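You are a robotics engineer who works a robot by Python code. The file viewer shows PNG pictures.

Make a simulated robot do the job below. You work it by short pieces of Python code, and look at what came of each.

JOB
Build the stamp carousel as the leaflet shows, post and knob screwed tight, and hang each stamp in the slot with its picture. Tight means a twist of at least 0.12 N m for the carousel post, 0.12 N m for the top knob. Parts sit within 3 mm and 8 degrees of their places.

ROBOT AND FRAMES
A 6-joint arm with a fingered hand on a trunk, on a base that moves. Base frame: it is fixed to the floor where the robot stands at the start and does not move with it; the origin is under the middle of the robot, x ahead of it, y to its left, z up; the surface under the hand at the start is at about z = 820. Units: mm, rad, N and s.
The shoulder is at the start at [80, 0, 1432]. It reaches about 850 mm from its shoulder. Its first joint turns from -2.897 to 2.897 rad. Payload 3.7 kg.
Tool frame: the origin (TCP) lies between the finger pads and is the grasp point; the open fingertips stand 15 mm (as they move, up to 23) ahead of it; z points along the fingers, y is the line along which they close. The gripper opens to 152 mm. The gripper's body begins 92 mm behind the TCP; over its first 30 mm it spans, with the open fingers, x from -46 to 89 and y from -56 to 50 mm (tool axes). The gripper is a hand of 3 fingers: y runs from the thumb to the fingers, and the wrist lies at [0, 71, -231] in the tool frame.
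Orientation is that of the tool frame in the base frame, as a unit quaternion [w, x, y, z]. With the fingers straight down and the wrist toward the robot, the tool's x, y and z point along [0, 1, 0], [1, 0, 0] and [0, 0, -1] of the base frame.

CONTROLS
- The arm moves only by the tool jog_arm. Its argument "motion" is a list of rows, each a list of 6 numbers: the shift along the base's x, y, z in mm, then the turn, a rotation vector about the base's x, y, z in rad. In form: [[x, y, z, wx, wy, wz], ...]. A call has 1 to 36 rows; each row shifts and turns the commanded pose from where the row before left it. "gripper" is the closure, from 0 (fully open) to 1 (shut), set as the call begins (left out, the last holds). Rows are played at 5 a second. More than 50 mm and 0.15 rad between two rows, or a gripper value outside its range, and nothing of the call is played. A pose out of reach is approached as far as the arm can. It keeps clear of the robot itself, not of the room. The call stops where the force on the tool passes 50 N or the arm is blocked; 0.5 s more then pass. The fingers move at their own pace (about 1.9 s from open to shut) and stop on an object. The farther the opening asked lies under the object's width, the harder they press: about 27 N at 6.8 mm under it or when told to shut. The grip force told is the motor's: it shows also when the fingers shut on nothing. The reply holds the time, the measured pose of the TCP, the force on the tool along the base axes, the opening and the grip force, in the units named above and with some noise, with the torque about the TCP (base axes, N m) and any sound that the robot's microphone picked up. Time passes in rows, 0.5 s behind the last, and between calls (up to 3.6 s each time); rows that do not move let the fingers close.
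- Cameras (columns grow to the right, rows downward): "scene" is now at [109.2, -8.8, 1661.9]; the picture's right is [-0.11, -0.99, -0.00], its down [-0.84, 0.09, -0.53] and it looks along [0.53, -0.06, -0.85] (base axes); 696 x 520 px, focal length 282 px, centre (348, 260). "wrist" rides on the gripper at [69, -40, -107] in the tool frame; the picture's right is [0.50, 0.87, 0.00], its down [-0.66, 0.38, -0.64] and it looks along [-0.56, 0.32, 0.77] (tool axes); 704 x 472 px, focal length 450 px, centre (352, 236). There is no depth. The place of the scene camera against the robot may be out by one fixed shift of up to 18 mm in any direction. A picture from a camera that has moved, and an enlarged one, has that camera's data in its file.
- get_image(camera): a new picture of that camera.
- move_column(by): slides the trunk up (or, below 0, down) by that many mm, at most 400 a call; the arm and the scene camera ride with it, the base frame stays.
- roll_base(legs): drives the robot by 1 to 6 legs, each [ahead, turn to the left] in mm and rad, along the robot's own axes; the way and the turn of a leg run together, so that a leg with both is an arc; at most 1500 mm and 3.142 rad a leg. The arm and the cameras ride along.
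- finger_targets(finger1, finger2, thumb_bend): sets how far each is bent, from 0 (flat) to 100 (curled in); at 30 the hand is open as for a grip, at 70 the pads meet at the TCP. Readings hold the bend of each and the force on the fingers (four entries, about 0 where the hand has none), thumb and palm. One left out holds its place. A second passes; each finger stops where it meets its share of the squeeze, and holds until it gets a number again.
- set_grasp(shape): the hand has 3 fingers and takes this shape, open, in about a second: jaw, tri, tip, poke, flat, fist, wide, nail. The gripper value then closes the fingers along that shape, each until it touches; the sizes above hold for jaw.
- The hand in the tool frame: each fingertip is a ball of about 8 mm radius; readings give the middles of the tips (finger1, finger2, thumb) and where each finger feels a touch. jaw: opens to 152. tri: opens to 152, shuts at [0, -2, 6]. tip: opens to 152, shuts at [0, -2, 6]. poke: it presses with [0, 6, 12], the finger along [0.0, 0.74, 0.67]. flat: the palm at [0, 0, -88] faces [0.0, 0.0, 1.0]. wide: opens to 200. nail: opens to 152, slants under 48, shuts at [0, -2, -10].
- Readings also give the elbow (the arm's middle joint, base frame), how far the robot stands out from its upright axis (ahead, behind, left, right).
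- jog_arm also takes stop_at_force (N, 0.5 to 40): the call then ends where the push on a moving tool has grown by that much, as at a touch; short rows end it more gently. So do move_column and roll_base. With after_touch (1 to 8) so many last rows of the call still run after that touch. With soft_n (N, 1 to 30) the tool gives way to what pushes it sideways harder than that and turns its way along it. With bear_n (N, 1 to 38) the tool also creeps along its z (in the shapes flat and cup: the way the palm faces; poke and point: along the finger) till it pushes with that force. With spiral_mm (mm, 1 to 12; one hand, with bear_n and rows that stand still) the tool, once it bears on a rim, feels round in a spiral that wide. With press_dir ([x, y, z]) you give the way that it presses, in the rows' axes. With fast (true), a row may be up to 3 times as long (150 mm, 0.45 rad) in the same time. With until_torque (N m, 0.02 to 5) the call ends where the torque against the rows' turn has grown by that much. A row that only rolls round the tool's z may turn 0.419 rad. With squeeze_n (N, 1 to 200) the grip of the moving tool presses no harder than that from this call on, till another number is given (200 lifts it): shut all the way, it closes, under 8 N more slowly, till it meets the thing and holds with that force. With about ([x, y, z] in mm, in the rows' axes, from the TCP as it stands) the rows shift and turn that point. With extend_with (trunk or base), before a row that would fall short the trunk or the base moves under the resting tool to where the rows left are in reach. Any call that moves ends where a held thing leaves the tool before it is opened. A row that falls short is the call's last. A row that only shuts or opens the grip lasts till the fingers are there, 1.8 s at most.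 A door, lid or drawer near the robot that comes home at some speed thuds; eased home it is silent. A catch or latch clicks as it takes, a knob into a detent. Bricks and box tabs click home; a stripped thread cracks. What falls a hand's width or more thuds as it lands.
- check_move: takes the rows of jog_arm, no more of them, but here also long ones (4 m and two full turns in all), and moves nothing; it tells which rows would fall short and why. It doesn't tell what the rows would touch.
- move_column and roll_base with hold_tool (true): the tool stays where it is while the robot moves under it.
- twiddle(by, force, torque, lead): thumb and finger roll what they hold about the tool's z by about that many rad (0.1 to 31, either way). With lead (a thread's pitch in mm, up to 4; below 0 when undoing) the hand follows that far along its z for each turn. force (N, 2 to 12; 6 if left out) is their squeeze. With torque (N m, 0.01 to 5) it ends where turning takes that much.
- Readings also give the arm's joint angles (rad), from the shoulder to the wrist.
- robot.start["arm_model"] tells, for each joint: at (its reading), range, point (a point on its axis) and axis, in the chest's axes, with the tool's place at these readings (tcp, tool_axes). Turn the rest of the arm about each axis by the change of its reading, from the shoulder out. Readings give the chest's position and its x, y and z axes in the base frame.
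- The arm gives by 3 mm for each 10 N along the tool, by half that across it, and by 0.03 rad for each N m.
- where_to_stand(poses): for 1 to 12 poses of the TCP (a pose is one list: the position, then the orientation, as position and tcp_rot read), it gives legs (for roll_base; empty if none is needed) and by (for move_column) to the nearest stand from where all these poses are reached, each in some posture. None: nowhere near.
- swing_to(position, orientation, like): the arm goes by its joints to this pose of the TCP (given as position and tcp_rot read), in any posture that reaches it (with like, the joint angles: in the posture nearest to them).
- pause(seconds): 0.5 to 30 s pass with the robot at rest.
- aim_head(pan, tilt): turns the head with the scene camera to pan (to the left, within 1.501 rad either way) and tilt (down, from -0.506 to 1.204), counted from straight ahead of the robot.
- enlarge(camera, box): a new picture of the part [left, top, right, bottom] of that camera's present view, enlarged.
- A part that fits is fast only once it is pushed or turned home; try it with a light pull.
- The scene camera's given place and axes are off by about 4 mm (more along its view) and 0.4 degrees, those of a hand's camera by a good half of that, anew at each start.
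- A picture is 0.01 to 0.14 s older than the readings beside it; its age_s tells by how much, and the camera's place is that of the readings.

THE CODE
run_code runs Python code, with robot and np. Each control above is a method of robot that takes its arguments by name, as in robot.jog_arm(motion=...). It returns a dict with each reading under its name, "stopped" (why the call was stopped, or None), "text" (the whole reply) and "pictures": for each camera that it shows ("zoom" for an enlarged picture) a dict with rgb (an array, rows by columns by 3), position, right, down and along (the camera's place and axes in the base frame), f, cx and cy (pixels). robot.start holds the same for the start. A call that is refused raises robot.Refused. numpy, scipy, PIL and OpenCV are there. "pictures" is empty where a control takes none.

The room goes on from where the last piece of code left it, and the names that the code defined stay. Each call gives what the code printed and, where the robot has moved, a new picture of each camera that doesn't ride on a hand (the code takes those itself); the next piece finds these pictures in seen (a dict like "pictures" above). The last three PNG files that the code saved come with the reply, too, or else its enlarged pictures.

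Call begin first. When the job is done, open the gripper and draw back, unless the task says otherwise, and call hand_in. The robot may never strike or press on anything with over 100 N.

Request:
begin()

```text
The code runs in /workdir/runs/start0.
time_s: 0.0
position: [388.6, -456.6, 1083.3]
tcp_rot: [0.0, 0.707, 0.707, 0.0]
force: [0.6, 0.3, -0.1]
torque: [-0.02, -0.04, 0.0]
grip_width: 151.9
grip_force: 0.1
shape: jaw
bend: [30.0, 30.0, 30.0]
finger forces: [0.1, 0.0, 0.1, 0.0, 0.1, 0.0]
fingertips: [[73.6, 41.8, 6.1], [-72.7, 42.5, 5.6], [-0.1, -83.7, 6.4]]
joint angles: [0.878, 1.206, 0.0, 0.384, -0.578, -2.011, -1.016]
elbow: [290.7, -254.9, 1343.1]
trunk travel left (down, up): [-792.0, 48.0]
robot x, y, heading: [0.6, 0.0, 0.002]
stands out: [520.0, 268.0, 304.0, 542.0]
chest position: [0.9, -0.2, 1431.8]
chest axes: [[1.0, 0.0, 0.0], [0.0, 1.0, 0.0002], [0.0, -0.0002, 1.0]]
head pan, tilt: [-0.108, 1.007]
at 0 s; pictures: scene
```

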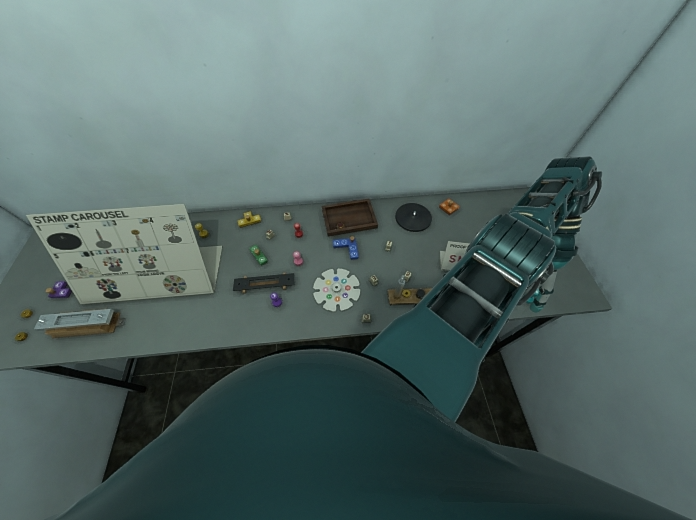

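```python
from PIL import Image
import json
def save(p,name):
    Image.fromarray(p['rgb']).save(name)
print(robot.start['arm_model'])
print(robot.start.keys())
r=robot.enlarge(camera='scene',box=[20,195,230,315]); save(r['pictures']['zoom'],'a.png'); print(r['pictures']['zoom']['rgb'].shape)
r=robot.enlarge(camera='scene',box=[180,190,350,330]); save(r['pictures']['zoom'],'b.png')
r=robot.enlarge(camera='scene',box=[310,190,480,330]); save(r['pictures']['zoom'],'c.png')
```

```text
{'at': [0.87808, 1.20672, 0.0, 0.38327, -0.57823, -2.0101, -1.01613], 'range': [[-2.86234, 2.86234], [-1.15192, 2.16421], [0.0, 0.0], [0.03491, 2.56563], [-2.86234, 2.86234], [-2.00713, 0.95993], [-3.00197, 3.00197]], 'point': [[80.0, 0.3, 98.3], [80.0, 0.2, 0.1], [141.1, -73.4, -36.4], [291.6, -254.8, -88.7], [345.5, -319.8, -122.1], [459.1, -456.7, -118.6], [414.1, -456.7, -172.2]], 'axis': [[0.0, -0.0002, -1.0], [-0.7695, -0.6386, 0.0001], [0.0, 0.0, 0.0], [-0.7695, -0.6386, 0.0001], [0.6385, -0.7694, 0.0194], [-0.6512, -0.5266, 0.5464], [-0.6428, -0.0001, -0.7661]], 'slides': [False, False, False, False, False, False, False], 'tcp': [388.4, -456.7, -349.2], 'tool_axes': [[0.0, 1.0, 0.0], [1.0, 0.0, 0.0], [0.0, 0.0, -1.0]]}
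dict_keys(['stopped', 'text', 'time_s', 'position', 'tcp_rot', 'force', 'torque', 'grip_width', 'grip_force', 'shape', 'bend', 'finger forces', 'fingertips', 'joint angles', 'elbow', 'trunk travel left (down, up)', 'robot x, y, heading', 'stands out', 'chest position', 'chest axes', 'head pan, tilt', 'pictures', 'arm_model'])
(520, 696, 3)
at 0 s; pictures: a.png, b.png, c.png
```

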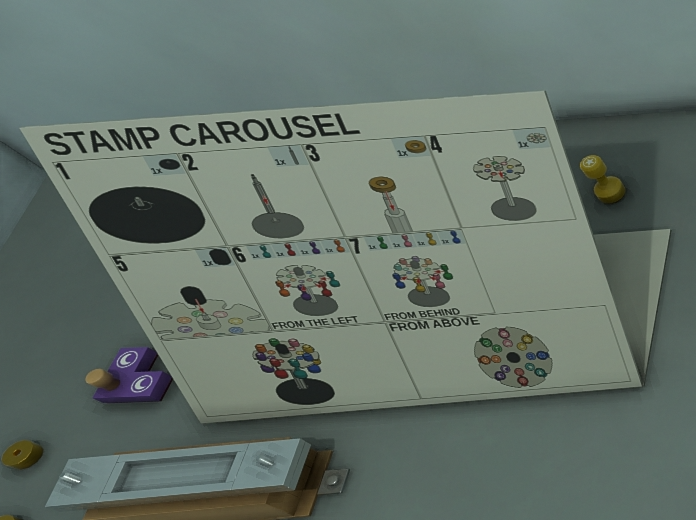

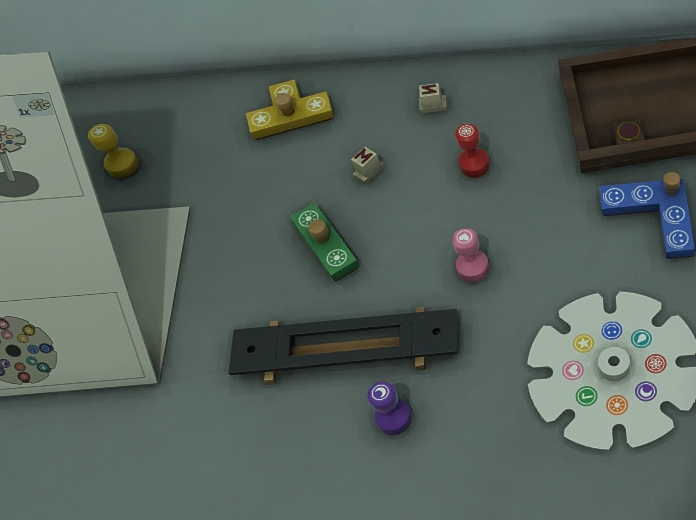

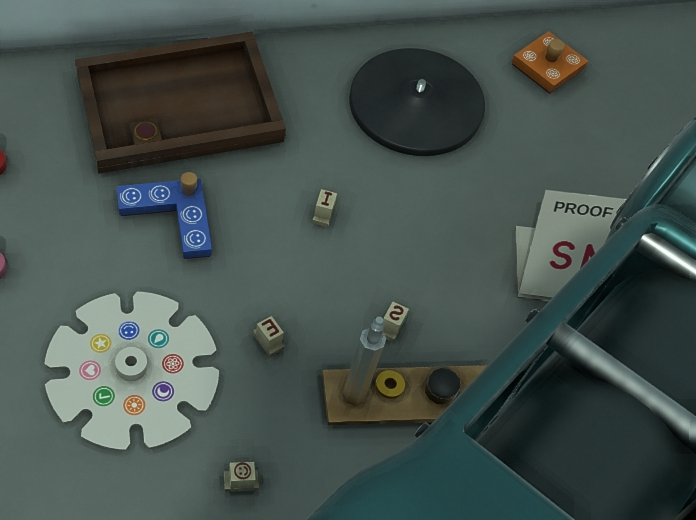

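```python
r=robot.enlarge(camera='scene',box=[30,215,125,285]); save(r['pictures']['zoom'],'a.png')
r=robot.enlarge(camera='scene',box=[105,208,200,278]); save(r['pictures']['zoom'],'b.png')
r=robot.enlarge(camera='scene',box=[80,245,200,305]); save(r['pictures']['zoom'],'c.png')
```

```text
at 0 s; pictures: a.png, b.png, c.png
```

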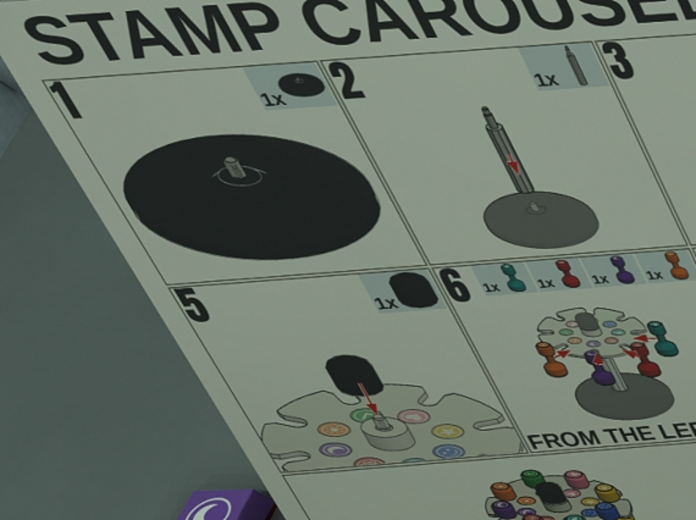

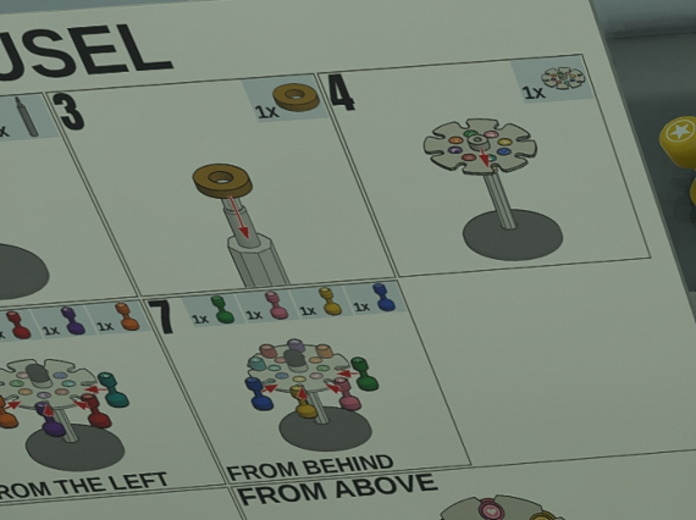

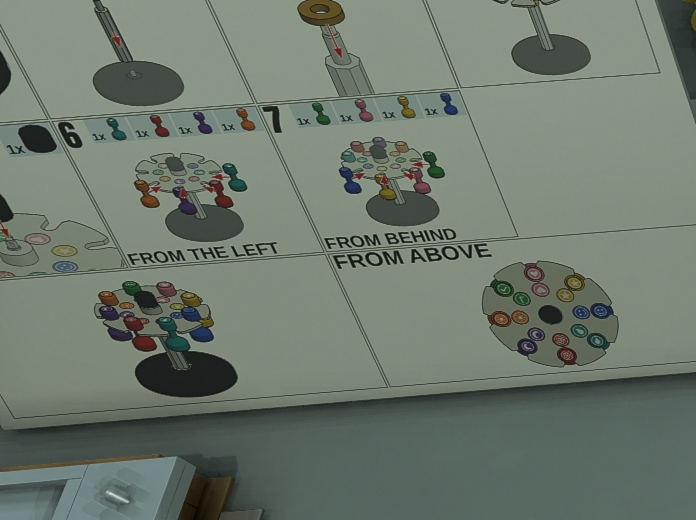

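```python
from scipy.spatial.transform import Rotation as Rot
def ray(p,u,v):
    d=np.array(p['along'])+np.array(p['right'])*(u-p['cx'])/p['f']+np.array(p['down'])*(v-p['cy'])/p['f']
    return np.array(p['position'],float), d/np.linalg.norm(d)
def onz(p,u,v,z):
    o,d=ray(p,u,v); return o+d*(z-o[2])/d[2]
def proj(p,X):
    d=np.array(X,float)-np.array(p['position']); z=d@np.array(p['along'])
    return np.array([p['cx']+p['f']*(d@np.array(p['right']))/z, p['cy']+p['f']*(d@np.array(p['down']))/z])
np.set_printoptions(precision=2,suppress=True,linewidth=160)
p0=robot.start['pictures']['scene']
print({k:v for k,v in p0.items() if k!='rgb'})
for n,(u,v) in dict(base=(413,217),disc=(337,290),post=(397,295),washer=(405,294),knob=(418,294),red=(297,234),pink=(297,261),purple=(277,302),yellow=(203,233),tl=(0,370),tr=(610,310),bl=(200,212),br=(528,186)).items():
    print(n,onz(p0,u,v,820))
r=robot.get_image(camera='wrist'); save(r['pictures']['wrist'],'a.png'); print(r['text'])
r=robot.enlarge(camera='scene',box=[460,160,640,340]); save(r['pictures']['zoom'],'b.png')
r=robot.enlarge(camera='scene',box=[0,240,150,370]); save(r['pictures']['zoom'],'c.png')
```

```text
{'position': array([ 109.2,   -8.8, 1661.9]), 'right': array([-0.11, -0.99, -0.  ]), 'down': array([-0.84,  0.09, -0.53]), 'along': array([ 0.53, -0.06, -0.85]), 'f': 282.3, 'cx': 348.0, 'cy': 260.0, 'age_s': 0.039}
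base [ 808.91 -339.86  820.  ]
disc [526.01 -17.27 820.  ]
post [ 486.74 -210.87  820.  ]
washer [ 487.44 -237.67  820.  ]
knob [ 482.84 -280.05  820.  ]
red [774.06 111.5  820.  ]
pink [654.04 112.9  820.  ]
purple [504.15 178.88 820.  ]
yellow [816.96 462.53 820.  ]
tl [378.8  953.34 820.  ]
tr [ 362.37 -872.25  820.  ]
bl [925.35 491.62 820.  ]
br [ 924.77 -862.95  820.  ]
taken
at 0 s; pictures: a.png, b.png, c.png
```

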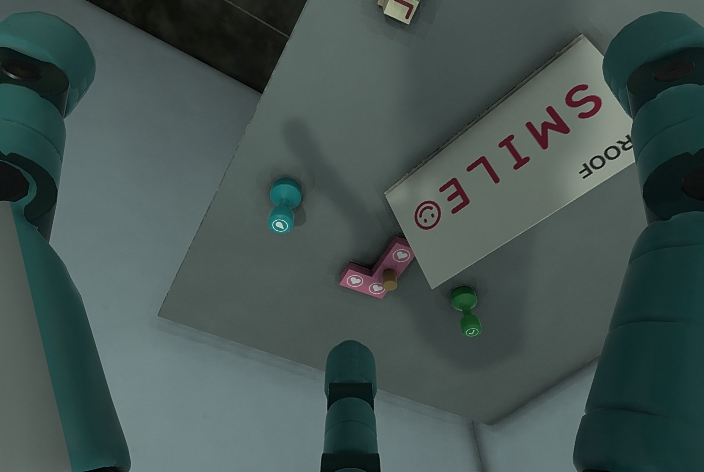

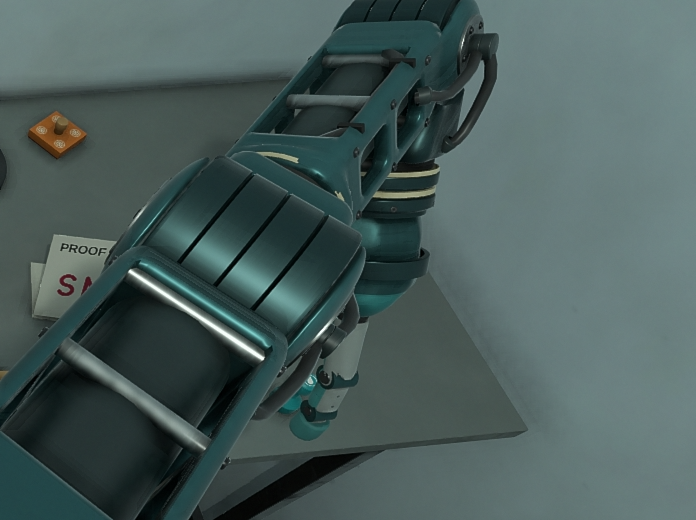

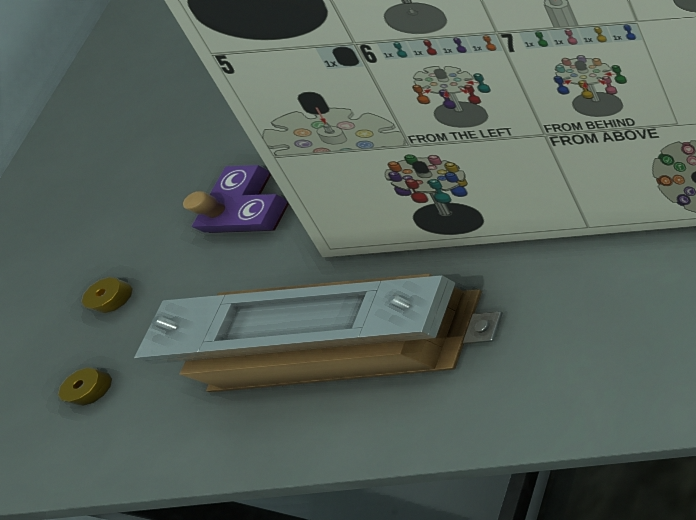

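```python
pw=r0=robot.get_image(camera='wrist')['pictures']['wrist']
print({k:v for k,v in pw.items() if k!='rgb'})
for n,(u,v) in dict(teal=(286,192),green=(464,298),corner=(160,316)).items(): print(n,onz(pw,u,v,828))
AM=robot.start['arm_model']
q_at=np.array(AM['at']); PT=np.array(AM['point']); AX=np.array(AM['axis']); RNG=np.array(AM['range'])
T0=np.array(AM['tcp']); R0=np.array(AM['tool_axes']).T
def fk(q):
    R=np.eye(3); t=np.zeros(3); pts=[]
    for i in range(7):
        pts.append(R@PT[i]+t)
        if i==2: continue
        a=AX[i]/np.linalg.norm(AX[i]); Ri=Rot.from_rotvec(a*(q[i]-q_at[i])).as_matrix()
        t=R@(PT[i]-Ri@PT[i])+t; R=R@Ri
    return R@T0+t, R@R0, pts
from scipy.optimize import least_squares
IDX=[0,1,3,4,5,6]
def ik(p,R,q0,lim=True):
    def f(x):
        q=np.zeros(7); q[IDX]=x; pp,RR,_=fk(q)
        return np.r_[(pp-p)/100, Rot.from_matrix(RR@R.T).as_rotvec()]
    x0=np.array(q0)[IDX]
    if lim:
        x0=np.clip(x0,RNG[IDX,0]+1e-3,RNG[IDX,1]-1e-3)
        s=least_squares(f,x0,bounds=(RNG[IDX,0],RNG[IDX,1]))
    else: s=least_squares(f,x0)
    q=np.zeros(7); q[IDX]=s.x
    return q,np.linalg.norm(s.fun)
def q2R(q): return Rot.from_quat([q[1],q[2],q[3],q[0]]).as_matrix()
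def R2q(R):
    x=Rot.from_matrix(R).as_quat(); return [float(x[3]),float(x[0]),float(x[1]),float(x[2])]
RD=np.array([[0,1,0],[1,0,0],[0,0,-1.]]).T
def Rz(a): return Rot.from_rotvec([0,0,a]).as_matrix()
def Ryaw(deg): return Rz(np.radians(deg))@RD
print(fk(np.zeros(7)))
for pos in [(500,0,860),(500,-250,860),(650,0,860),(800,-340,950),(500,0,1000),(650,0,1000)]:
  for ch in (1432,1300,1150):
    s=''
    for yaw in range(-180,180,30):
        best=None
        for q0 in ([0,1,0,1,0,-1,0],[0,1,0,1,1.5,-1,-2],[0,1,0,1,-1.5,-1,2],[0,1,0,1,0,-1,2.5],[0,1,0,1,0,-1,-2.5]):
            q,e=ik(np.array(pos)-[0,0,ch],Ryaw(yaw),q0)
            if e<1e-3: best=q;break
        s+=f' {yaw}:'+('ok' if best is not None else '--')
    print(pos,ch,s)
```

```text
{'position': array([ 348.9, -386.3, 1188.6]), 'right': array([0.87, 0.5 , 0.  ]), 'down': array([ 0.38, -0.66,  0.64]), 'along': array([ 0.32, -0.56, -0.77]), 'f': 450.3, 'cx': 352.0, 'cy': 236.0, 'age_s': 0.032}
teal [ 418.1  -632.37  828.  ]
green [ 664.08 -665.4   828.  ]
corner [ 361.1  -877.73  828.  ]
(array([ 174.15,   -0.01, -824.95]), array([[ 0.  ,  0.77,  0.64],
       [ 1.  ,  0.  , -0.  ],
       [-0.  ,  0.64, -0.77]]), [array([80. ,  0.3, 98.3]), array([80.06,  0.23,  0.1 ]), array([  80.  ,    0.23, -102.28]), array([ 115.02,    0.16, -341.17]), array([  80.  ,    0.12, -424.94]), array([  80.04,    0.05, -602.87]), array([  80.04,    0.02, -672.86])])
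(500, 0, 860) 1432  -180:-- -150:ok -120:ok -90:ok -60:ok -30:ok 0:ok 30:ok 60:ok 90:ok 120:ok 150:ok
(500, 0, 860) 1300  -180:-- -150:ok -120:ok -90:-- -60:-- -30:-- 0:-- 30:-- 60:-- 90:-- 120:ok 150:ok
(500, 0, 860) 1150  -180:-- -150:-- -120:-- -90:-- -60:-- -30:-- 0:-- 30:-- 60:-- 90:-- 120:-- 150:--
(500, -250, 860) 1432  -180:ok -150:ok -120:ok -90:-- -60:-- -30:-- 0:-- 30:-- 60:ok 90:ok 120:ok 150:--
(500, -250, 860) 1300  -180:ok -150:ok -120:ok -90:-- -60:-- -30:-- 0:-- 30:-- 60:ok 90:ok 120:ok 150:--
(500, -250, 860) 1150  -180:ok -150:ok -120:-- -90:-- -60:-- -30:-- 0:-- 30:-- 60:-- 90:ok 120:ok 150:--
(650, 0, 860) 1432  -180:-- -150:-- -120:-- -90:-- -60:-- -30:-- 0:-- 30:-- 60:-- 90:-- 120:-- 150:--
(650, 0, 860) 1300  -180:-- -150:ok -120:ok -90:-- -60:-- -30:-- 0:-- 30:-- 60:-- 90:-- 120:ok 150:ok
(650, 0, 860) 1150  -180:-- -150:ok -120:ok -90:ok -60:-- -30:-- 0:-- 30:-- 60:-- 90:ok 120:ok 150:ok
(800, -340, 950) 1432  -180:-- -150:-- -120:-- -90:-- -60:-- -30:-- 0:-- 30:-- 60:-- 90:-- 120:-- 150:--
(800, -340, 950) 1300  -180:-- -150:-- -120:-- -90:-- -60:-- -30:-- 0:-- 30:-- 60:-- 90:-- 120:-- 150:--
(800, -340, 950) 1150  -180:-- -150:-- -120:-- -90:-- -60:-- -30:-- 0:-- 30:-- 60:-- 90:-- 120:-- 150:--
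(500, 0, 1000) 1432  -180:-- -150:ok -120:ok -90:-- -60:-- -30:-- 0:-- 30:-- 60:-- 90:-- 120:ok 150:ok
(500, 0, 1000) 1300  -180:-- -150:ok -120:-- -90:-- -60:-- -30:-- 0:-- 30:-- 60:-- 90:-- 120:-- 150:ok
(500, 0, 1000) 1150  -180:-- -150:-- -120:-- -90:-- -60:-- -30:-- 0:-- 30:-- 60:-- 90:-- 120:-- 150:--
(650, 0, 1000) 1432  -180:-- -150:ok -120:ok -90:-- -60:-- -30:-- 0:-- 30:-- 60:-- 90:-- 120:ok 150:ok
(650, 0, 1000) 1300  -180:-- -150:ok -120:ok -90:ok -60:-- -30:-- 0:-- 30:-- 60:-- 90:ok 120:ok 150:ok
(650, 0, 1000) 1150  -180:-- -150:ok -120:ok -90:-- -60:-- -30:-- 0:-- 30:-- 60:-- 90:-- 120:ok 150:ok
at 0 s; pictures: none, as the robot has not moved
```

```python
def ik_all(p,R):
    sols=[]
    az=-np.arctan2(p[1],p[0]-80)
    for q0 in ([az,.8,0,1,0,-1,0],[az,.8,0,1,1.5,-1,-2],[az,.8,0,1,-1.5,-1,2],[az,.8,0,1,0,-1,2.7],[az,.8,0,1,0,-1,-2.7],[az,.5,0,1,2.5,.6,0],[az,.5,0,1,-2.5,.6,0]):
        q,e=ik(p,R,q0)
        if e<1e-3 and not any(np.abs(q-s).max()<0.05 for s in sols): sols.append(q)
    return sols
def margin(q): return min(np.min(q[IDX]-RNG[IDX,0]),np.min(RNG[IDX,1]-q[IDX]))
import time
t=time.time()
for zr in (-640,-580,-500,-420,-340):
    print('zrel',zr)
    for r_ in (300,380,460,540,600,660):
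        s=''
        qp=None
        for yaw in range(0,181,15):
            q,e=ik(np.array([80+r_,0,zr]),Ryaw(yaw),qp if qp is not None else [0,.8,0,1,0,-1.5,0])
            qp=q
            s+=(' %4.2f'%margin(q)) if e<1e-3 else '  -- '
        print('  r',r_,s)
print(time.time()-t)
for s in ik_all(np.array([540,0,-500]),Ryaw(150)): print(s)
for s in ik_all(np.array([540,0,-500]),Ryaw(180)): print(s)
print(robot.where_to_stand(poses=[[809,-340,850]+R2q(Ryaw(120))]))
```

```text
zrel -640
  r 300   --   --   --  0.06 0.15 0.26 0.40 0.55 0.72 0.90 0.73 0.34  -- 
  r 380   --   --   --   --   --   --   --   --   --   --   --   --   -- 
  r 460   --   --   --   --   --   --   --  0.09  --   --   --   --   -- 
  r 540   --   --   --   --   --   --   --   --   --   --   --   --   -- 
  r 600   --   --   --   --   --   --   --   --   --   --   --   --   -- 
  r 660   --   --   --   --   --   --   --   --   --   --   --   --   -- 
zrel -580
  r 300   --   --   --   --   --  0.07 0.21 0.37 0.54 0.71 0.61 0.26  -- 
  r 380   --   --   --   --  0.06 0.17 0.30 0.45 0.61 0.76 0.58 0.24  -- 
  r 460   --   --   --   --   --   --   --   --   --   --   --   --   -- 
  r 540   --   --   --   --   --   --   --   --   --   --   --   --   -- 
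  r 600   --   --   --   --   --   --   --   --   --   --   --   --   -- 
  r 660   --   --   --   --   --   --   --   --   --   --   --   --   -- 
zrel -500
  r 300   --   --   --   --   --   --   --  0.14 0.30 0.45 0.44 0.18  -- 
  r 380   --   --   --   --   --   --  0.08 0.22 0.37 0.51 0.45 0.17  -- 
  r 460   --   --   --   --   --  0.09 0.21 0.34 0.48 0.61 0.47 0.17  -- 
  r 540   --   --   --   --   --   --   --   --   --   --   --   --   -- 
  r 600   --   --   --   --   --   --   --   --   --   --   --   --   -- 
  r 660   --   --   --   --   --   --   --   --   --   --   --   --   -- 
zrel -420
  r 300   --   --   --   --   --   --   --   --  0.05 0.18 0.22 0.11  -- 
  r 380   --   --   --   --   --   --   --  0.01 0.14 0.25 0.34 0.10  -- 
  r 460   --   --   --   --   --   --  0.01 0.14 0.26 0.37 0.36 0.12  -- 
  r 540   --   --   --   --   --   --   --   --   --   --   --   --   -- 
  r 600   --   --   --   --   --   --   --   --   --   --   --   --   -- 
  r 660   --   --   --   --   --   --   --   --   --   --   --   --   -- 
zrel -340
  r 300   --   --   --   --   --   --   --   --   --   --   --   --   -- 
  r 380   --   --   --   --   --   --   --   --   --  0.01 0.07 0.04  -- 
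  r 460   --   --   --   --   --   --   --   --  0.07 0.15 0.22 0.06  -- 
  r 540   --   --   --   --   --   --   --   --   --   --   --   --   -- 
  r 600   --   --   --   --   --   --   --   --   --   --   --   --   -- 
  r 660   --   --   --   --   --   --   --   --   --   --   --   --   -- 
15.944314956665039
[-0.09  0.32  0.    1.55 -0.39 -1.29 -2.53]
{'stopped': None, 'text': 'legs: [[0.0, -0.464], [335.4, 0.0], [0.0, 0.464]]\nby: -100.0', 'legs': [[0.0, -0.464], [335.4, 0.0], [0.0, 0.464]], 'by': -100.0, 'pictures': {}}
at 0 s; pictures: scene
```

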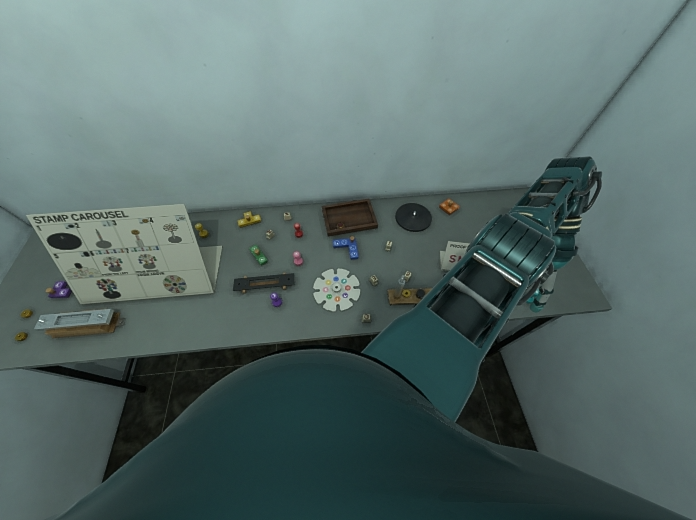

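```python
pz,RZ0,ptsz=fk(np.zeros(7))
S=np.array([80.,0.2,0.1]); E0=ptsz[3]-S; W0=ptsz[5]-ptsz[3]
WT=RZ0.T@(ptsz[5]-pz); print(WT,E0,W0)
L1=np.hypot(E0[0],E0[2]); L2=np.hypot(W0[0],W0[2]); a1=np.arctan2(E0[0],-E0[2]); a2=np.arctan2(W0[0],-W0[2])
def Ry(a): return Rot.from_rotvec([0,a,0]).as_matrix()
def Rx(a): return Rot.from_rotvec([a,0,0]).as_matrix()
# axes at zero
def axes0():
    R=np.eye(3); out=[]
    for i in range(7):
        out.append(R@AX[i])
        if i==2: continue
        R=R@Rot.from_rotvec(AX[i]/np.linalg.norm(AX[i])*(0-q_at[i])).as_matrix()
    return out
print(np.array(axes0()))
def aik(p,R):
    w=p+R@WT-S; q1=-np.arctan2(w[1],w[0]); rr=np.hypot(w[0],w[1]); D=np.hypot(rr,w[2])
    c=(D*D-L1*L1-L2*L2)/(2*L1*L2)
    if abs(c)>1: return []
    g=np.arccos(c); phi=np.arctan2(rr,-w[2]); b=np.arctan2(L2*np.sin(g),L1+L2*np.cos(g))
    q2=phi-b-a1; q4=g+a1-a2
    Rf=Rz(-q1)@Ry(-(q2+q4)); M=Rf.T@R@RZ0.T
    # M = Rz(s5 q5) Ry(s6 q6) Rz(s7 q7)
    e=Rot.from_matrix(M).as_euler('ZYZ'); out=[]
    for (x,y,z) in (e,(e[0]+np.pi,-e[1],e[2]+np.pi)):
        wr=lambda a:(a+np.pi)%(2*np.pi)-np.pi
        out.append(np.array([q1,q2,0,q4,wr(x*S5),y*S6,wr(z*S7)]))
    return out
A0=axes0(); S5=np.sign(A0[4][2]); S6=np.sign(A0[5][1]); S7=np.sign(A0[6][2])
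print(aik(T0,R0),q_at)
def best(p,R):
    s=aik(np.array(p,float),R)
    if not s: return None,-9
    m=[margin(q) for q in s]; i=int(np.argmax(m)); return s[i],m[i]
print('       ',' '.join('%4d'%y for y in range(0,181,15)))
for zr in (-640,-580,-500,-420,-340,-260):
    print('zrel',zr)
    for r_ in (300,380,460,520,580,640):
        s=''
        for yaw in range(0,181,15):
            q,m=best([80+r_,0,zr],Ryaw(yaw))
            s+=(' %4.2f'%m) if m>0 else '  -- '
        print('  r',r_,s)
```

```text
[   0.02   70.7  -230.6 ] [  35.02   -0.04 -341.27] [ -34.98   -0.11 -261.71]
[[ 0. -0. -1.]
 [-0. -1.  0.]
 [ 0.  0.  0.]
 [-0. -1.  0.]
 [ 0. -0. -1.]
 [-0. -1.  0.]
 [ 0. -0. -1.]]
[array([ 0.88,  1.21,  0.  ,  0.38, -0.58, -2.01, -1.02]), array([0.88, 1.21, 0.  , 0.38, 2.56, 2.01, 2.12])] [ 0.88  1.21  0.    0.38 -0.58 -2.01 -1.02]
           0   15   30   45   60   75   90  105  120  135  150  165  180
zrel -640
  r 300   --   --   --  0.06 0.15 0.26 0.40 0.55 0.72 0.90 0.73 0.34  -- 
  r 380   --   --  0.28 0.27 0.32 0.40 0.51 0.64 0.80 0.96 0.71 0.32  -- 
  r 460   --   --   --   --   --   --   --  0.31 0.63 0.79 0.77 0.35  -- 
  r 520   --   --   --   --   --   --   --   --   --   --   --   --   -- 
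  r 580   --   --   --   --   --   --   --   --   --   --   --   --   -- 
  r 640   --   --   --   --   --   --   --   --   --   --   --   --   -- 
zrel -580
  r 300   --   --   --   --   --  0.07 0.21 0.37 0.54 0.71 0.61 0.26  -- 
  r 380   --   --   --   --  0.06 0.17 0.30 0.45 0.61 0.76 0.58 0.24  -- 
  r 460   --   --   --   --   --  0.40 0.48 0.59 0.73 0.87 0.60 0.25  -- 
  r 520   --   --   --   --   --   --   --   --  0.50 0.71 0.68 0.29  -- 
  r 580   --   --   --   --   --   --   --   --   --   --   --   --   -- 
  r 640   --   --   --   --   --   --   --   --   --   --   --   --   -- 
zrel -500
  r 300   --   --   --   --   --   --   --  0.14 0.30 0.45 0.44 0.18  -- 
  r 380   --   --   --   --   --   --  0.08 0.22 0.37 0.51 0.45 0.17  -- 
  r 460   --   --   --   --   --  0.09 0.21 0.34 0.48 0.61 0.47 0.17  -- 
  r 520   --   --   --   --   --  0.33 0.40 0.50 0.61 0.73 0.51 0.19  -- 
  r 580   --   --   --   --   --   --   --   --   --  0.57 0.60 0.24  -- 
  r 640   --   --   --   --   --   --   --   --   --   --   --   --   -- 
zrel -420
  r 300   --   --   --   --   --   --   --   --  0.05 0.18 0.22 0.11  -- 
  r 380   --   --   --   --   --   --   --  0.01 0.14 0.25 0.34 0.10  -- 
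  r 460   --   --   --   --   --   --  0.01 0.14 0.26 0.37 0.36 0.12  -- 
  r 520   --   --   --   --   --  0.06 0.16 0.27 0.39 0.49 0.40 0.13  -- 
  r 580   --   --   --   --   --   --   --  0.51 0.58 0.67 0.46 0.17  -- 
  r 640   --   --   --   --   --   --   --   --   --   --   --  0.25  -- 
zrel -340
  r 300   --   --   --   --   --   --   --   --   --   --   --   --   -- 
  r 380   --   --   --   --   --   --   --   --   --  0.01 0.07 0.04  -- 
  r 460   --   --   --   --   --   --   --   --  0.07 0.15 0.22 0.06  -- 
  r 520   --   --   --   --   --   --   --  0.10 0.20 0.29 0.31 0.09  -- 
  r 580   --   --   --   --   --   --  0.22 0.29 0.38 0.46 0.37 0.12  -- 
  r 640   --   --   --   --   --   --   --   --   --  0.46 0.48 0.17  -- 
zrel -260
  r 300   --   --   --   --   --   --   --   --   --   --   --   --   -- 
  r 380   --   --   --   --   --   --   --   --   --   --   --   --   -- 
  r 460   --   --   --   --   --   --   --   --   --   --  0.01 0.01  -- 
  r 520   --   --   --   --   --   --   --   --  0.04 0.11 0.17 0.05  -- 
  r 580   --   --   --   --   --  0.03 0.06 0.14 0.22 0.30 0.30 0.08  -- 
  r 640   --   --   --   --   --   --   --   --   --  0.58 0.40 0.13  --
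at 0 s; pictures: none, as the robot has not moved
```

```python
print('leaflet',onz(p0,81,304,820),onz(p0,213,293,820),onz(p0,222,246,820))
for z in (1000,1050,1100): print(z,onz(p0,26,214,z),onz(p0,185,204,z))
ST={'r':robot.start}
def upd(r):
    if 'position' in r: ST['r']=r
    return r
def P(): return np.array(ST['r']['position'],float)
def RR(): return q2R(ST['r']['tcp_rot'])
def yaw_of(R=None):
    R=RR() if R is None else R
    return np.degrees(np.arctan2(R[1,1],R[0,1]))
def chest():
    r=ST['r']; return np.array(r['chest position'],float), np.array(r['chest axes'],float).T
def to_chest(p,R):
    c,C=chest(); return C.T@(np.array(p,float)-c), C.T@R
def show(r=None):
    r=r or ST['r']
    R=q2R(r['tcp_rot'])
    print('t',r['time_s'],'stop',r['stopped'],'p',np.array(r['position']),'yaw %.1f'%yaw_of(R),'z',R[:,2].round(3).tolist(),'F',r['force'],'T',r['torque'],'w',r['grip_width'],'gf',r['grip_force'],'q',r['joint angles'])
def rows_for(way,step=40,rstep=0.12):
    # way: list of (p,R), from the present pose
    rows=[]; p=P(); R=RR(); poses=[]
    for (p2,R2) in way:
        p2=np.array(p2,float); rv=Rot.from_matrix(R2@R.T).as_rotvec(); d=p2-p
        n=max(1,int(np.ceil(max(np.linalg.norm(d)/step,np.linalg.norm(rv)/rstep))))
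        for i in range(n):
            rows.append([float(x) for x in np.r_[d/n,rv/n]]); poses.append((p+d*(i+1)/n,Rot.from_rotvec(rv*(i+1)/n).as_matrix()@R))
        p,R=p2,R2
    return rows,poses
def path_ok(poses,minm=0.0):
    qp=np.array(ST['r']['joint angles']); worst=9
    for k,(p,R) in enumerate(poses):
        s=aik(*to_chest(p,R))
        if not s: return False,('unreach',k,p)
        q=min(s,key=lambda q:np.abs(q-qp).sum()); m=margin(q)
        if m<minm-0.012: return False,('limit',k,p,q)
        if np.abs(q-qp).max()>1.0: return False,('jump',k,p,q,qp)
        qp=q; worst=min(worst,m)
    return True,worst
def go(way,step=40,rstep=0.12,force=False,quiet=False,**kw):
    if isinstance(way,tuple): way=[way]
    rows,poses=rows_for(way,step,rstep)
    ok,info=path_ok(poses)
    if not ok and not force: raise Exception('path '+str(info))
    for i in range(0,len(rows),36):
        r=upd(robot.jog_arm(motion=rows[i:i+36],**kw))
        if r['stopped']: break
    if not quiet or r['stopped']: show(r)
    return r
def wrist(name=None):
    p=robot.get_image(camera='wrist')['pictures']['wrist']
    if name: save(p,name)
    return p
def scene(name=None):
    p=robot.get_image(camera='scene')['pictures']['scene']
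    if name: save(p,name)
    return p
def zoom(cam,box,name=None):
    p=robot.enlarge(camera=cam,box=[int(round(b)) for b in box])['pictures']['zoom']
    if name: save(p,name)
    return p
def polar(az,r,z): return np.array([80+r*np.cos(np.radians(az)),r*np.sin(np.radians(az)),z])
way=[(polar(-56,555,1083),Ryaw(30)),(polar(-50,555,1090),Ryaw(75)),(polar(-30,550,1100),Ryaw(105)),(polar(-10,550,1110),Ryaw(125)),(polar(8,550,1120),Ryaw(143))]
rows,poses=rows_for(way); print(len(rows),path_ok(poses)); print(robot.check_move(motion=rows)['text'])
```

```text
leaflet [565.15 804.78 820.  ] [559.13 388.82 820.  ] [748.39 383.84 820.  ]
1000 [ 800.64  918.57 1000.  ] [ 790.48  437.71 1000.  ]
1050 [ 748.41  848.52 1050.  ] [ 739.02  403.98 1050.  ]
1100 [ 696.18  778.46 1100.  ] [ 687.55  370.25 1100.  ]
27 (False, ('limit', 0, array([ 388.95, -457.3 , 1083.24]), array([ 0.87,  1.13,  0.  ,  0.55, -0.64, -2.03, -1.17])))
every row is in reach
fingertips at the last pose, as now bent (base frame): [[547.0, 43.0, 1113.0], [635.0, 160.0, 1113.0], [692.0, 26.0, 1113.0]]
at 0 s; pictures: scene
```

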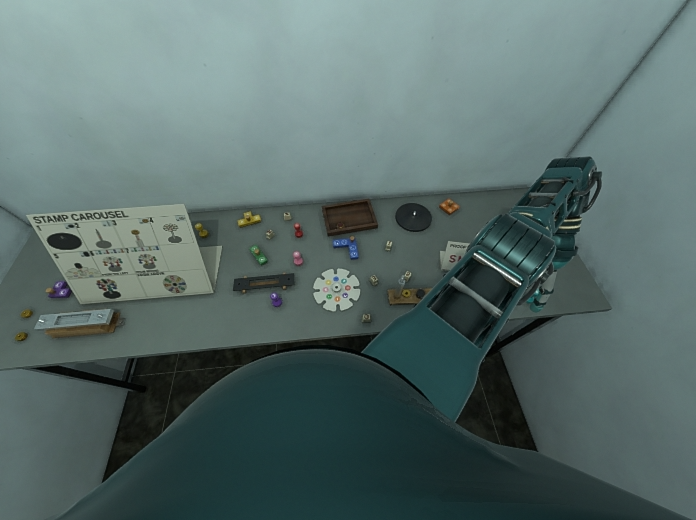

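```python
r=go(way,force=True)
print(r['text'])
pw=wrist('a.png')
z=zoom('scene',[380,170,620,330],'b.png')
```

```text
t 5.9 stop None p [ 624.7   79.  1118.4] yaw 143.0 z [-0.0, -0.004, -1.0] F [-0.6, 0.8, 1.6] T [-0.01, -0.02, 0.0] w 151.9 gf 0.0 q [-0.241, 0.812, 0.0, 1.395, -0.529, -1.7, -2.464]
time_s: 5.9
position: [624.7, 79.0, 1118.4]
tcp_rot: [-0.001, -0.446, 0.895, -0.002]
force: [-0.6, 0.8, 1.6]
torque: [-0.01, -0.02, 0.0]
grip_width: 151.9
grip_force: 0.0
shape: jaw
bend: [30.0, 30.0, 30.0]
finger forces: [0.1, 0.0, 0.0, 0.1, 0.0, 0.1]
fingertips: [[73.6, 41.8, 6.1], [-72.7, 42.5, 5.6], [-0.1, -83.7, 6.4]]
joint angles: [-0.241, 0.812, 0.0, 1.395, -0.529, -1.7, -2.464]
elbow: [344.6, 64.6, 1224.6]
joints allow a turn about the tool's z of: [0.873, -0.524]
trunk travel left (down, up): [-792.0, 48.0]
robot x, y, heading: [0.6, 0.0, 0.002]
stands out: [705.0, 268.0, 304.0, 304.0]
chest position: [0.3, 1.1, 1432.1]
chest axes: [[1.0, 0.0, 0.0], [0.0, 1.0, -0.0008], [0.0, 0.0008, 1.0]]
head pan, tilt: [-0.108, 1.007]
at 6 s; pictures: scene, a.png, b.png
```

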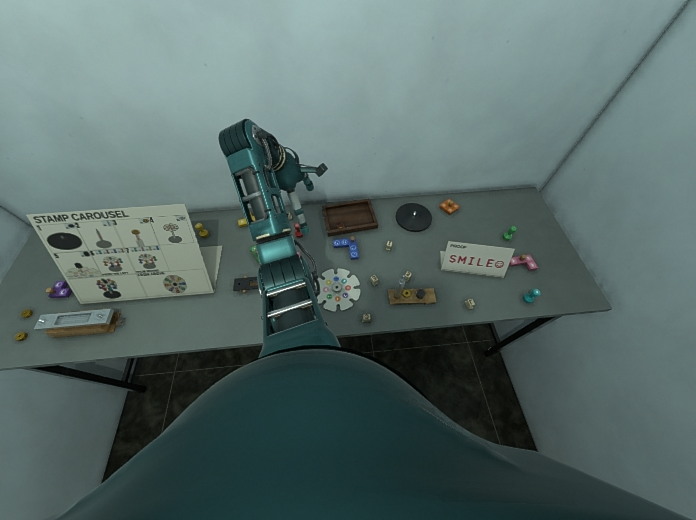

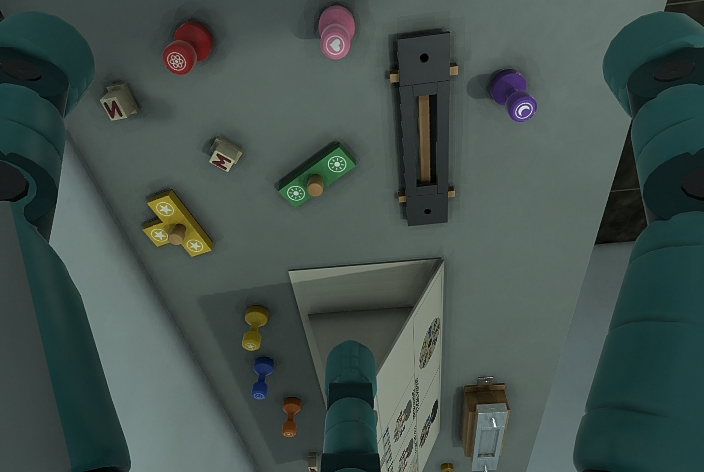

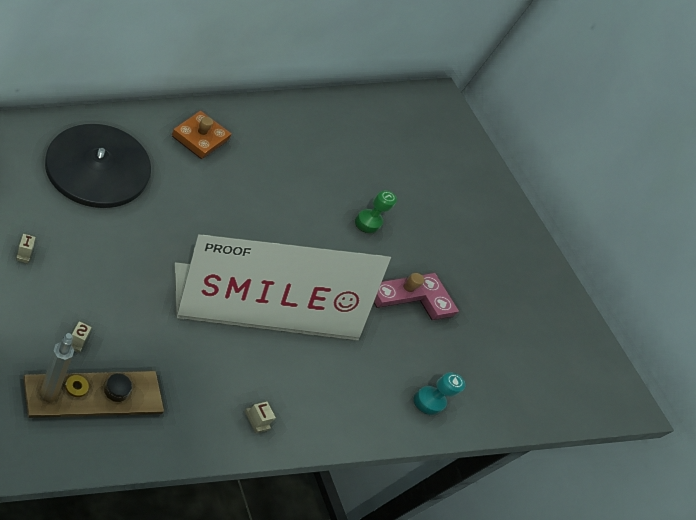

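```python
pwA=pw
print({k:v for k,v in pw.items() if k!='rgb'})
zA=zoom('wrist',[200,250,460,470],'a.png')
zB=zoom('wrist',[460,50,570,130],'b.png')
zC=zoom('wrist',[140,0,380,100],'c.png')
for z in (zA,zB,zC): print({k:v for k,v in z.items() if k!='rgb'})
for n,(u,v) in dict(yellow=(257,316),blue=(264,366),orange=(292,405),purple=(508,86),red=(194,40),pink=(338,22)).items(): print(n,onz(pw,u,v,828))
for n,(u,v) in dict(l1=(289,270),l2=(443,258),wall=(170,290),wall2=(80,160),wall3=(290,460)).items(): print(n,onz(pw,u,v,820))
```

```text
{'position': array([ 615.2,    0.1, 1225.5]), 'right': array([-0.99,  0.12,  0.  ]), 'down': array([0.09, 0.76, 0.64]), 'along': array([ 0.08,  0.64, -0.77]), 'f': 450.3, 'cx': 352.0, 'cy': 236.0, 'age_s': 0.051}
{'position': array([ 615.2,    0.1, 1225.5]), 'right': array([-0.99,  0.12,  0.  ]), 'down': array([0.09, 0.76, 0.64]), 'along': array([ 0.08,  0.64, -0.77]), 'f': 966.1, 'cx': 399.2, 'cy': -30.0, 'age_s': 0.051}
{'position': array([ 615.2,    0.1, 1225.5]), 'right': array([-0.99,  0.12,  0.  ]), 'down': array([0.09, 0.76, 0.64]), 'along': array([ 0.08,  0.64, -0.77]), 'f': 2656.8, 'cx': -609.7, 'cy': 1097.4, 'age_s': 0.051}
{'position': array([ 615.2,    0.1, 1225.5]), 'right': array([-0.99,  0.12,  0.  ]), 'down': array([0.09, 0.76, 0.64]), 'along': array([ 0.08,  0.64, -0.77]), 'f': 1320.9, 'cx': 621.9, 'cy': 692.3, 'age_s': 0.051}
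yellow [800.05 454.19 828.  ]
blue [819.27 568.8  828.  ]
orange [800.37 684.38 828.  ]
purple [494.62 172.5  828.  ]
red [761.44  99.81 828.  ]
pink [638.89 100.61 828.  ]
l1 [741.38 382.12 820.  ]
l2 [550.   385.15 820.  ]
wall [903.06 398.74 820.  ]
wall2 [921.43 201.32 820.  ]
wall3 [851.51 903.89 820.  ]
at 6 s; pictures: a.png, b.png, c.png
```

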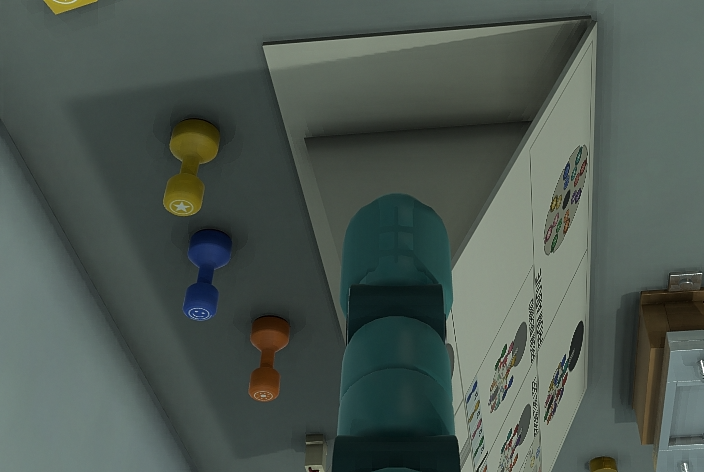

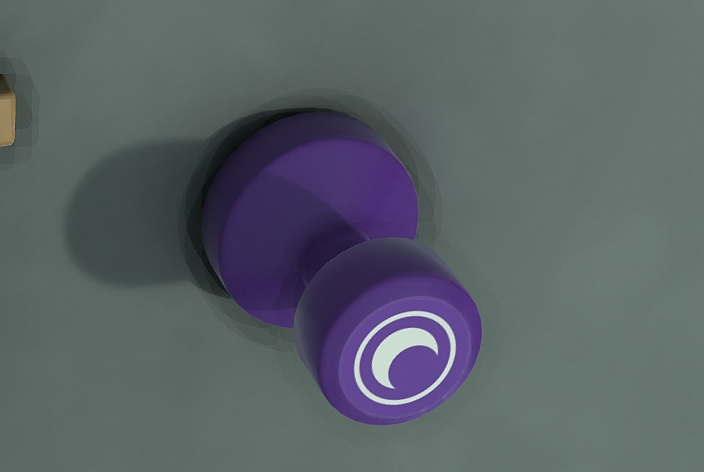

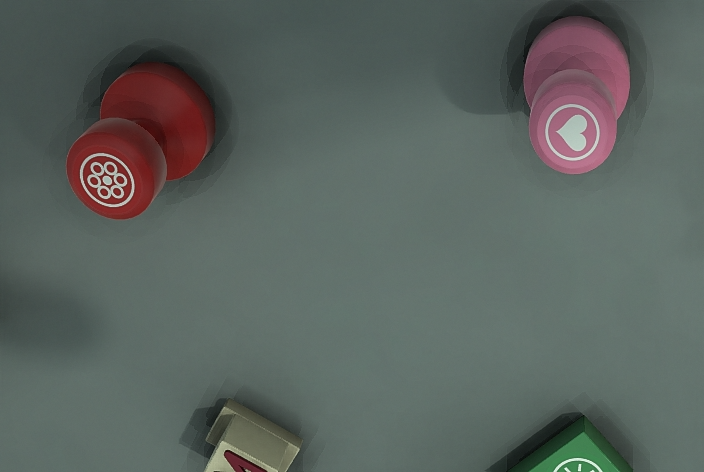

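```python
np.set_printoptions(precision=3,suppress=True,linewidth=170)
print(pw['right'],pw['along'])
for x in (750,850,900,950,1050,1200):
    print(x,robot.where_to_stand(poses=[[x,-100,900]+R2q(Ryaw(135))])['text'].replace('\n',' '))
for y in (450,570,684):
    print(y,robot.where_to_stand(poses=[[805,y,880]+R2q(Ryaw(135))])['text'].replace('\n',' '))
# camera in tool frame
Rt=RR(); CP=Rt.T@(pw['position']-P()); CR=Rt.T@np.array([pw['right'],pw['down'],pw['along']]).T
print(CP,CR.T)
from scipy.optimize import minimize
def look_q(target,q0,zmin=1080):
    c,C=chest()
    def f(x):
        q=np.zeros(7); q[IDX]=x; p,R,pts=fk(q); p=c+C@p; R=C@R
        cp=p+R@CP; d=np.array(target)-cp; d/=np.linalg.norm(d)
        return 30*np.sum((d-R@CR[:,2])**2)+0.3*np.sum((x-q0[IDX])**2)+(max(0,zmin-p[2])/30)**2+(max(0,520-p[0])/30)**2+(max(0,p[1]-120)/30)**2
    s=minimize(f,q0[IDX],bounds=[(a+.1,b-.1) for a,b in RNG[IDX]]); q=np.zeros(7); q[IDX]=s.x; return q
def jway(q1,n=10):
    q0=np.array(ST['r']['joint angles']); c,C=chest(); w=[]
    for k in range(1,n+1):
        p,R,_=fk(q0+(q1-q0)*k/n); w.append((c+C@p,C@R))
    return w
ql=look_q([150,150,650],np.array(ST['r']['joint angles'])); print(ql)
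w=jway(ql); print(np.array([a[0] for a in w])); print(w[-1][1]@CR[:,2], w[-1][0]+w[-1][1]@CP)
```

```text
[-0.993  0.122  0.001] [ 0.078  0.637 -0.767]
750 legs: [[150.0, 0.0]] by: -200.0
850 legs: [[300.0, 0.0]] by: -100.0
900 legs: [[300.0, 0.0]] by: -200.0
950 legs: [[0.0, -0.197], [382.4, 0.0], [0.0, 0.197]] by: -100.0
1050 legs: [[0.0, -0.197], [382.4, 0.0], [0.0, 0.197]] by: -300.0
1200 legs: None by: None
450 legs: [[0.0, 0.785], [424.3, 0.0], [0.0, -0.785]] by: -100.0
570 legs: [[0.0, 0.895], [480.2, 0.0], [0.0, -0.895]] by: -200.0
684 legs: [[0.0, 0.876], [585.8, 0.0], [0.0, -0.876]] by: -100.0
[  69.095  -40.212 -106.746] [[ 0.5    0.866 -0.001]
 [-0.662  0.382 -0.645]
 [-0.558  0.323  0.764]]
[-0.308  0.87   0.     0.898 -0.761 -1.875 -2.902]
[[ 615.13    72.27  1109.783]
 [ 604.717   66.718 1101.344]
 [ 594.005   61.127 1094.228]
 [ 583.105   55.535 1088.43 ]
 [ 572.126   49.984 1083.934]
 [ 561.17    44.515 1080.717]
 [ 550.337   39.171 1078.742]
 [ 539.718   33.991 1077.964]
 [ 529.4     29.019 1078.331]
 [ 519.46    24.292 1079.781]]
[-0.629  0.211 -0.748] [ 604.696    3.79  1180.281]
at 6 s; pictures: scene
```

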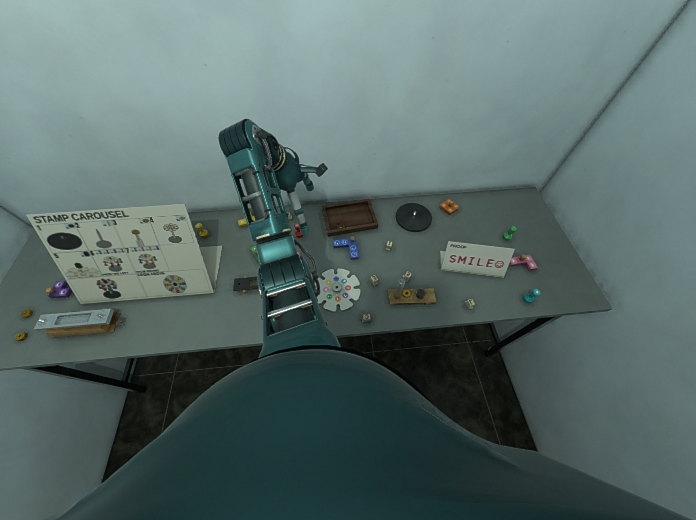

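```python
r=go(w)
pw=wrist('a.png'); print({k:v for k,v in pw.items() if k!='rgb'})
```

```text
t 8.3 stop None p [ 520.    20.7 1081.9] yaw 147.9 z [-0.6, -0.464, -0.652] F [0.0, -0.7, 0.7] T [0.02, -0.03, -0.02] w 151.9 gf 0.1 q [-0.302, 0.873, 0.0, 0.901, -0.757, -1.88, -2.908]
{'position': array([ 605.6,    1.1, 1181.5]), 'right': array([-0.755,  0.061,  0.653]), 'down': array([0.186, 0.975, 0.124]), 'along': array([-0.629,  0.215, -0.747]), 'f': 450.3, 'cx': 352.0, 'cy': 236.0, 'age_s': 0.042}
at 8 s; pictures: scene, a.png
```

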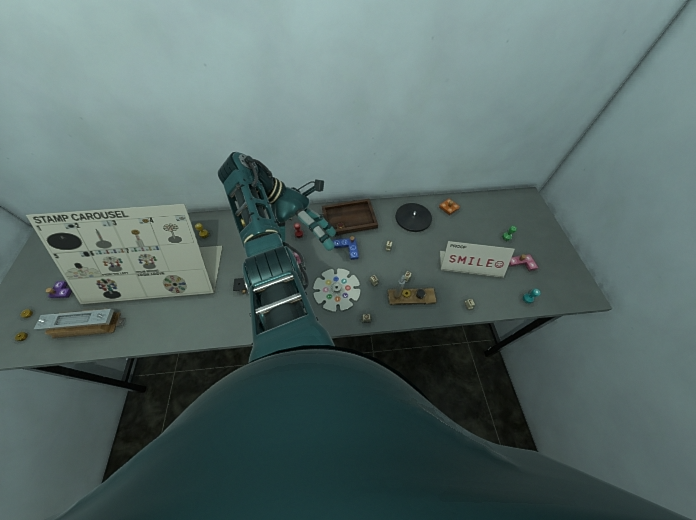

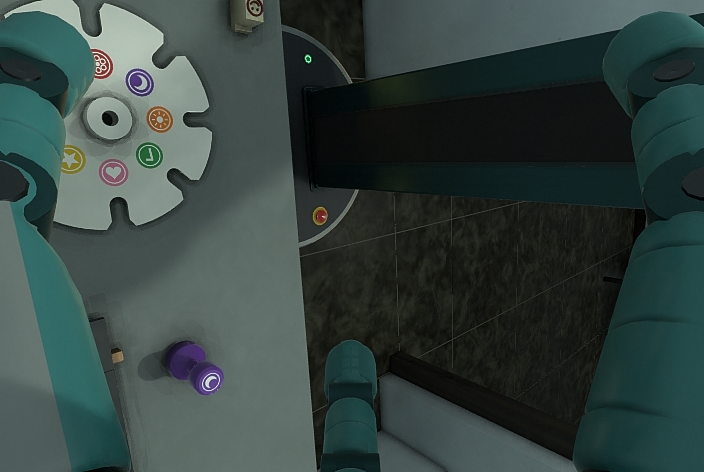

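```python
for z in (200,250,300,350):
    pts=[onz(pw,u,v,z) for u,v in [(284,26),(330,50),(352,80),(358,190),(335,226),(300,247)]]
    print(z,[round(float(np.hypot(*p[:2]))) for p in pts],[onz(pw,u,v,z).round().tolist() for u,v in [(305,87),(310,190),(320,88),(318,187)]])
for n,(u,v) in dict(e1=(279,0),e2=(318,470)).items(): print(onz(pw,u,v,820))
pwB=pw
```

```text
200 [273, 291, 297, 297, 292, 281] [[-95.0, -129.0, 200.0], [-85.0, 132.0, 200.0], [-143.0, -128.0, 200.0], [-112.0, 128.0, 200.0]]
250 [256, 257, 256, 256, 261, 265] [[-60.0, -123.0, 250.0], [-50.0, 126.0, 250.0], [-105.0, -121.0, 250.0], [-76.0, 121.0, 250.0]]
300 [242, 227, 216, 216, 234, 252] [[-24.0, -116.0, 300.0], [-15.0, 119.0, 300.0], [-67.0, -115.0, 300.0], [-39.0, 115.0, 300.0]]
350 [234, 200, 178, 179, 211, 244] [[12.0, -109.0, 350.0], [20.0, 112.0, 350.0], [-29.0, -108.0, 350.0], [-2.0, 108.0, 350.0]]
[ 367.765 -119.226  820.   ]
[370.754 355.269 820.   ]
at 8 s; pictures: none, as the robot has not moved
```

```python
V={}
r=go([(np.array([580,40,1090]),Ryaw(140)),(np.array([540,-20,1020]),Ryaw(135))])
V['d1']=wrist('a.png')
r=go([(np.array([520,-100,1060]),Ryaw(125)),(np.array([500,-260,1060]),Ryaw(110))])
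V['r1']=wrist('b.png')
```

```text
t 11.0 stop None p [ 540.3  -18.1 1019.4] yaw 135.0 z [0.003, 0.003, -1.0] F [0.3, 0.7, 0.6] T [-0.01, 0.02, -0.01] w 151.9 gf 0.1 q [-0.077, 0.428, 0.0, 1.724, -0.511, -1.641, -2.449]
t 13.1 stop None p [ 497.3 -260.9 1059.7] yaw 110.0 z [-0.006, -0.001, -1.0] F [-0.7, 0.7, 0.5] T [0.04, 0.01, -0.01] w 151.9 gf 0.1 q [0.457, 0.557, 0.0, 1.66, -0.466, -1.665, -2.559]
at 13 s; pictures: scene, a.png, b.png
```

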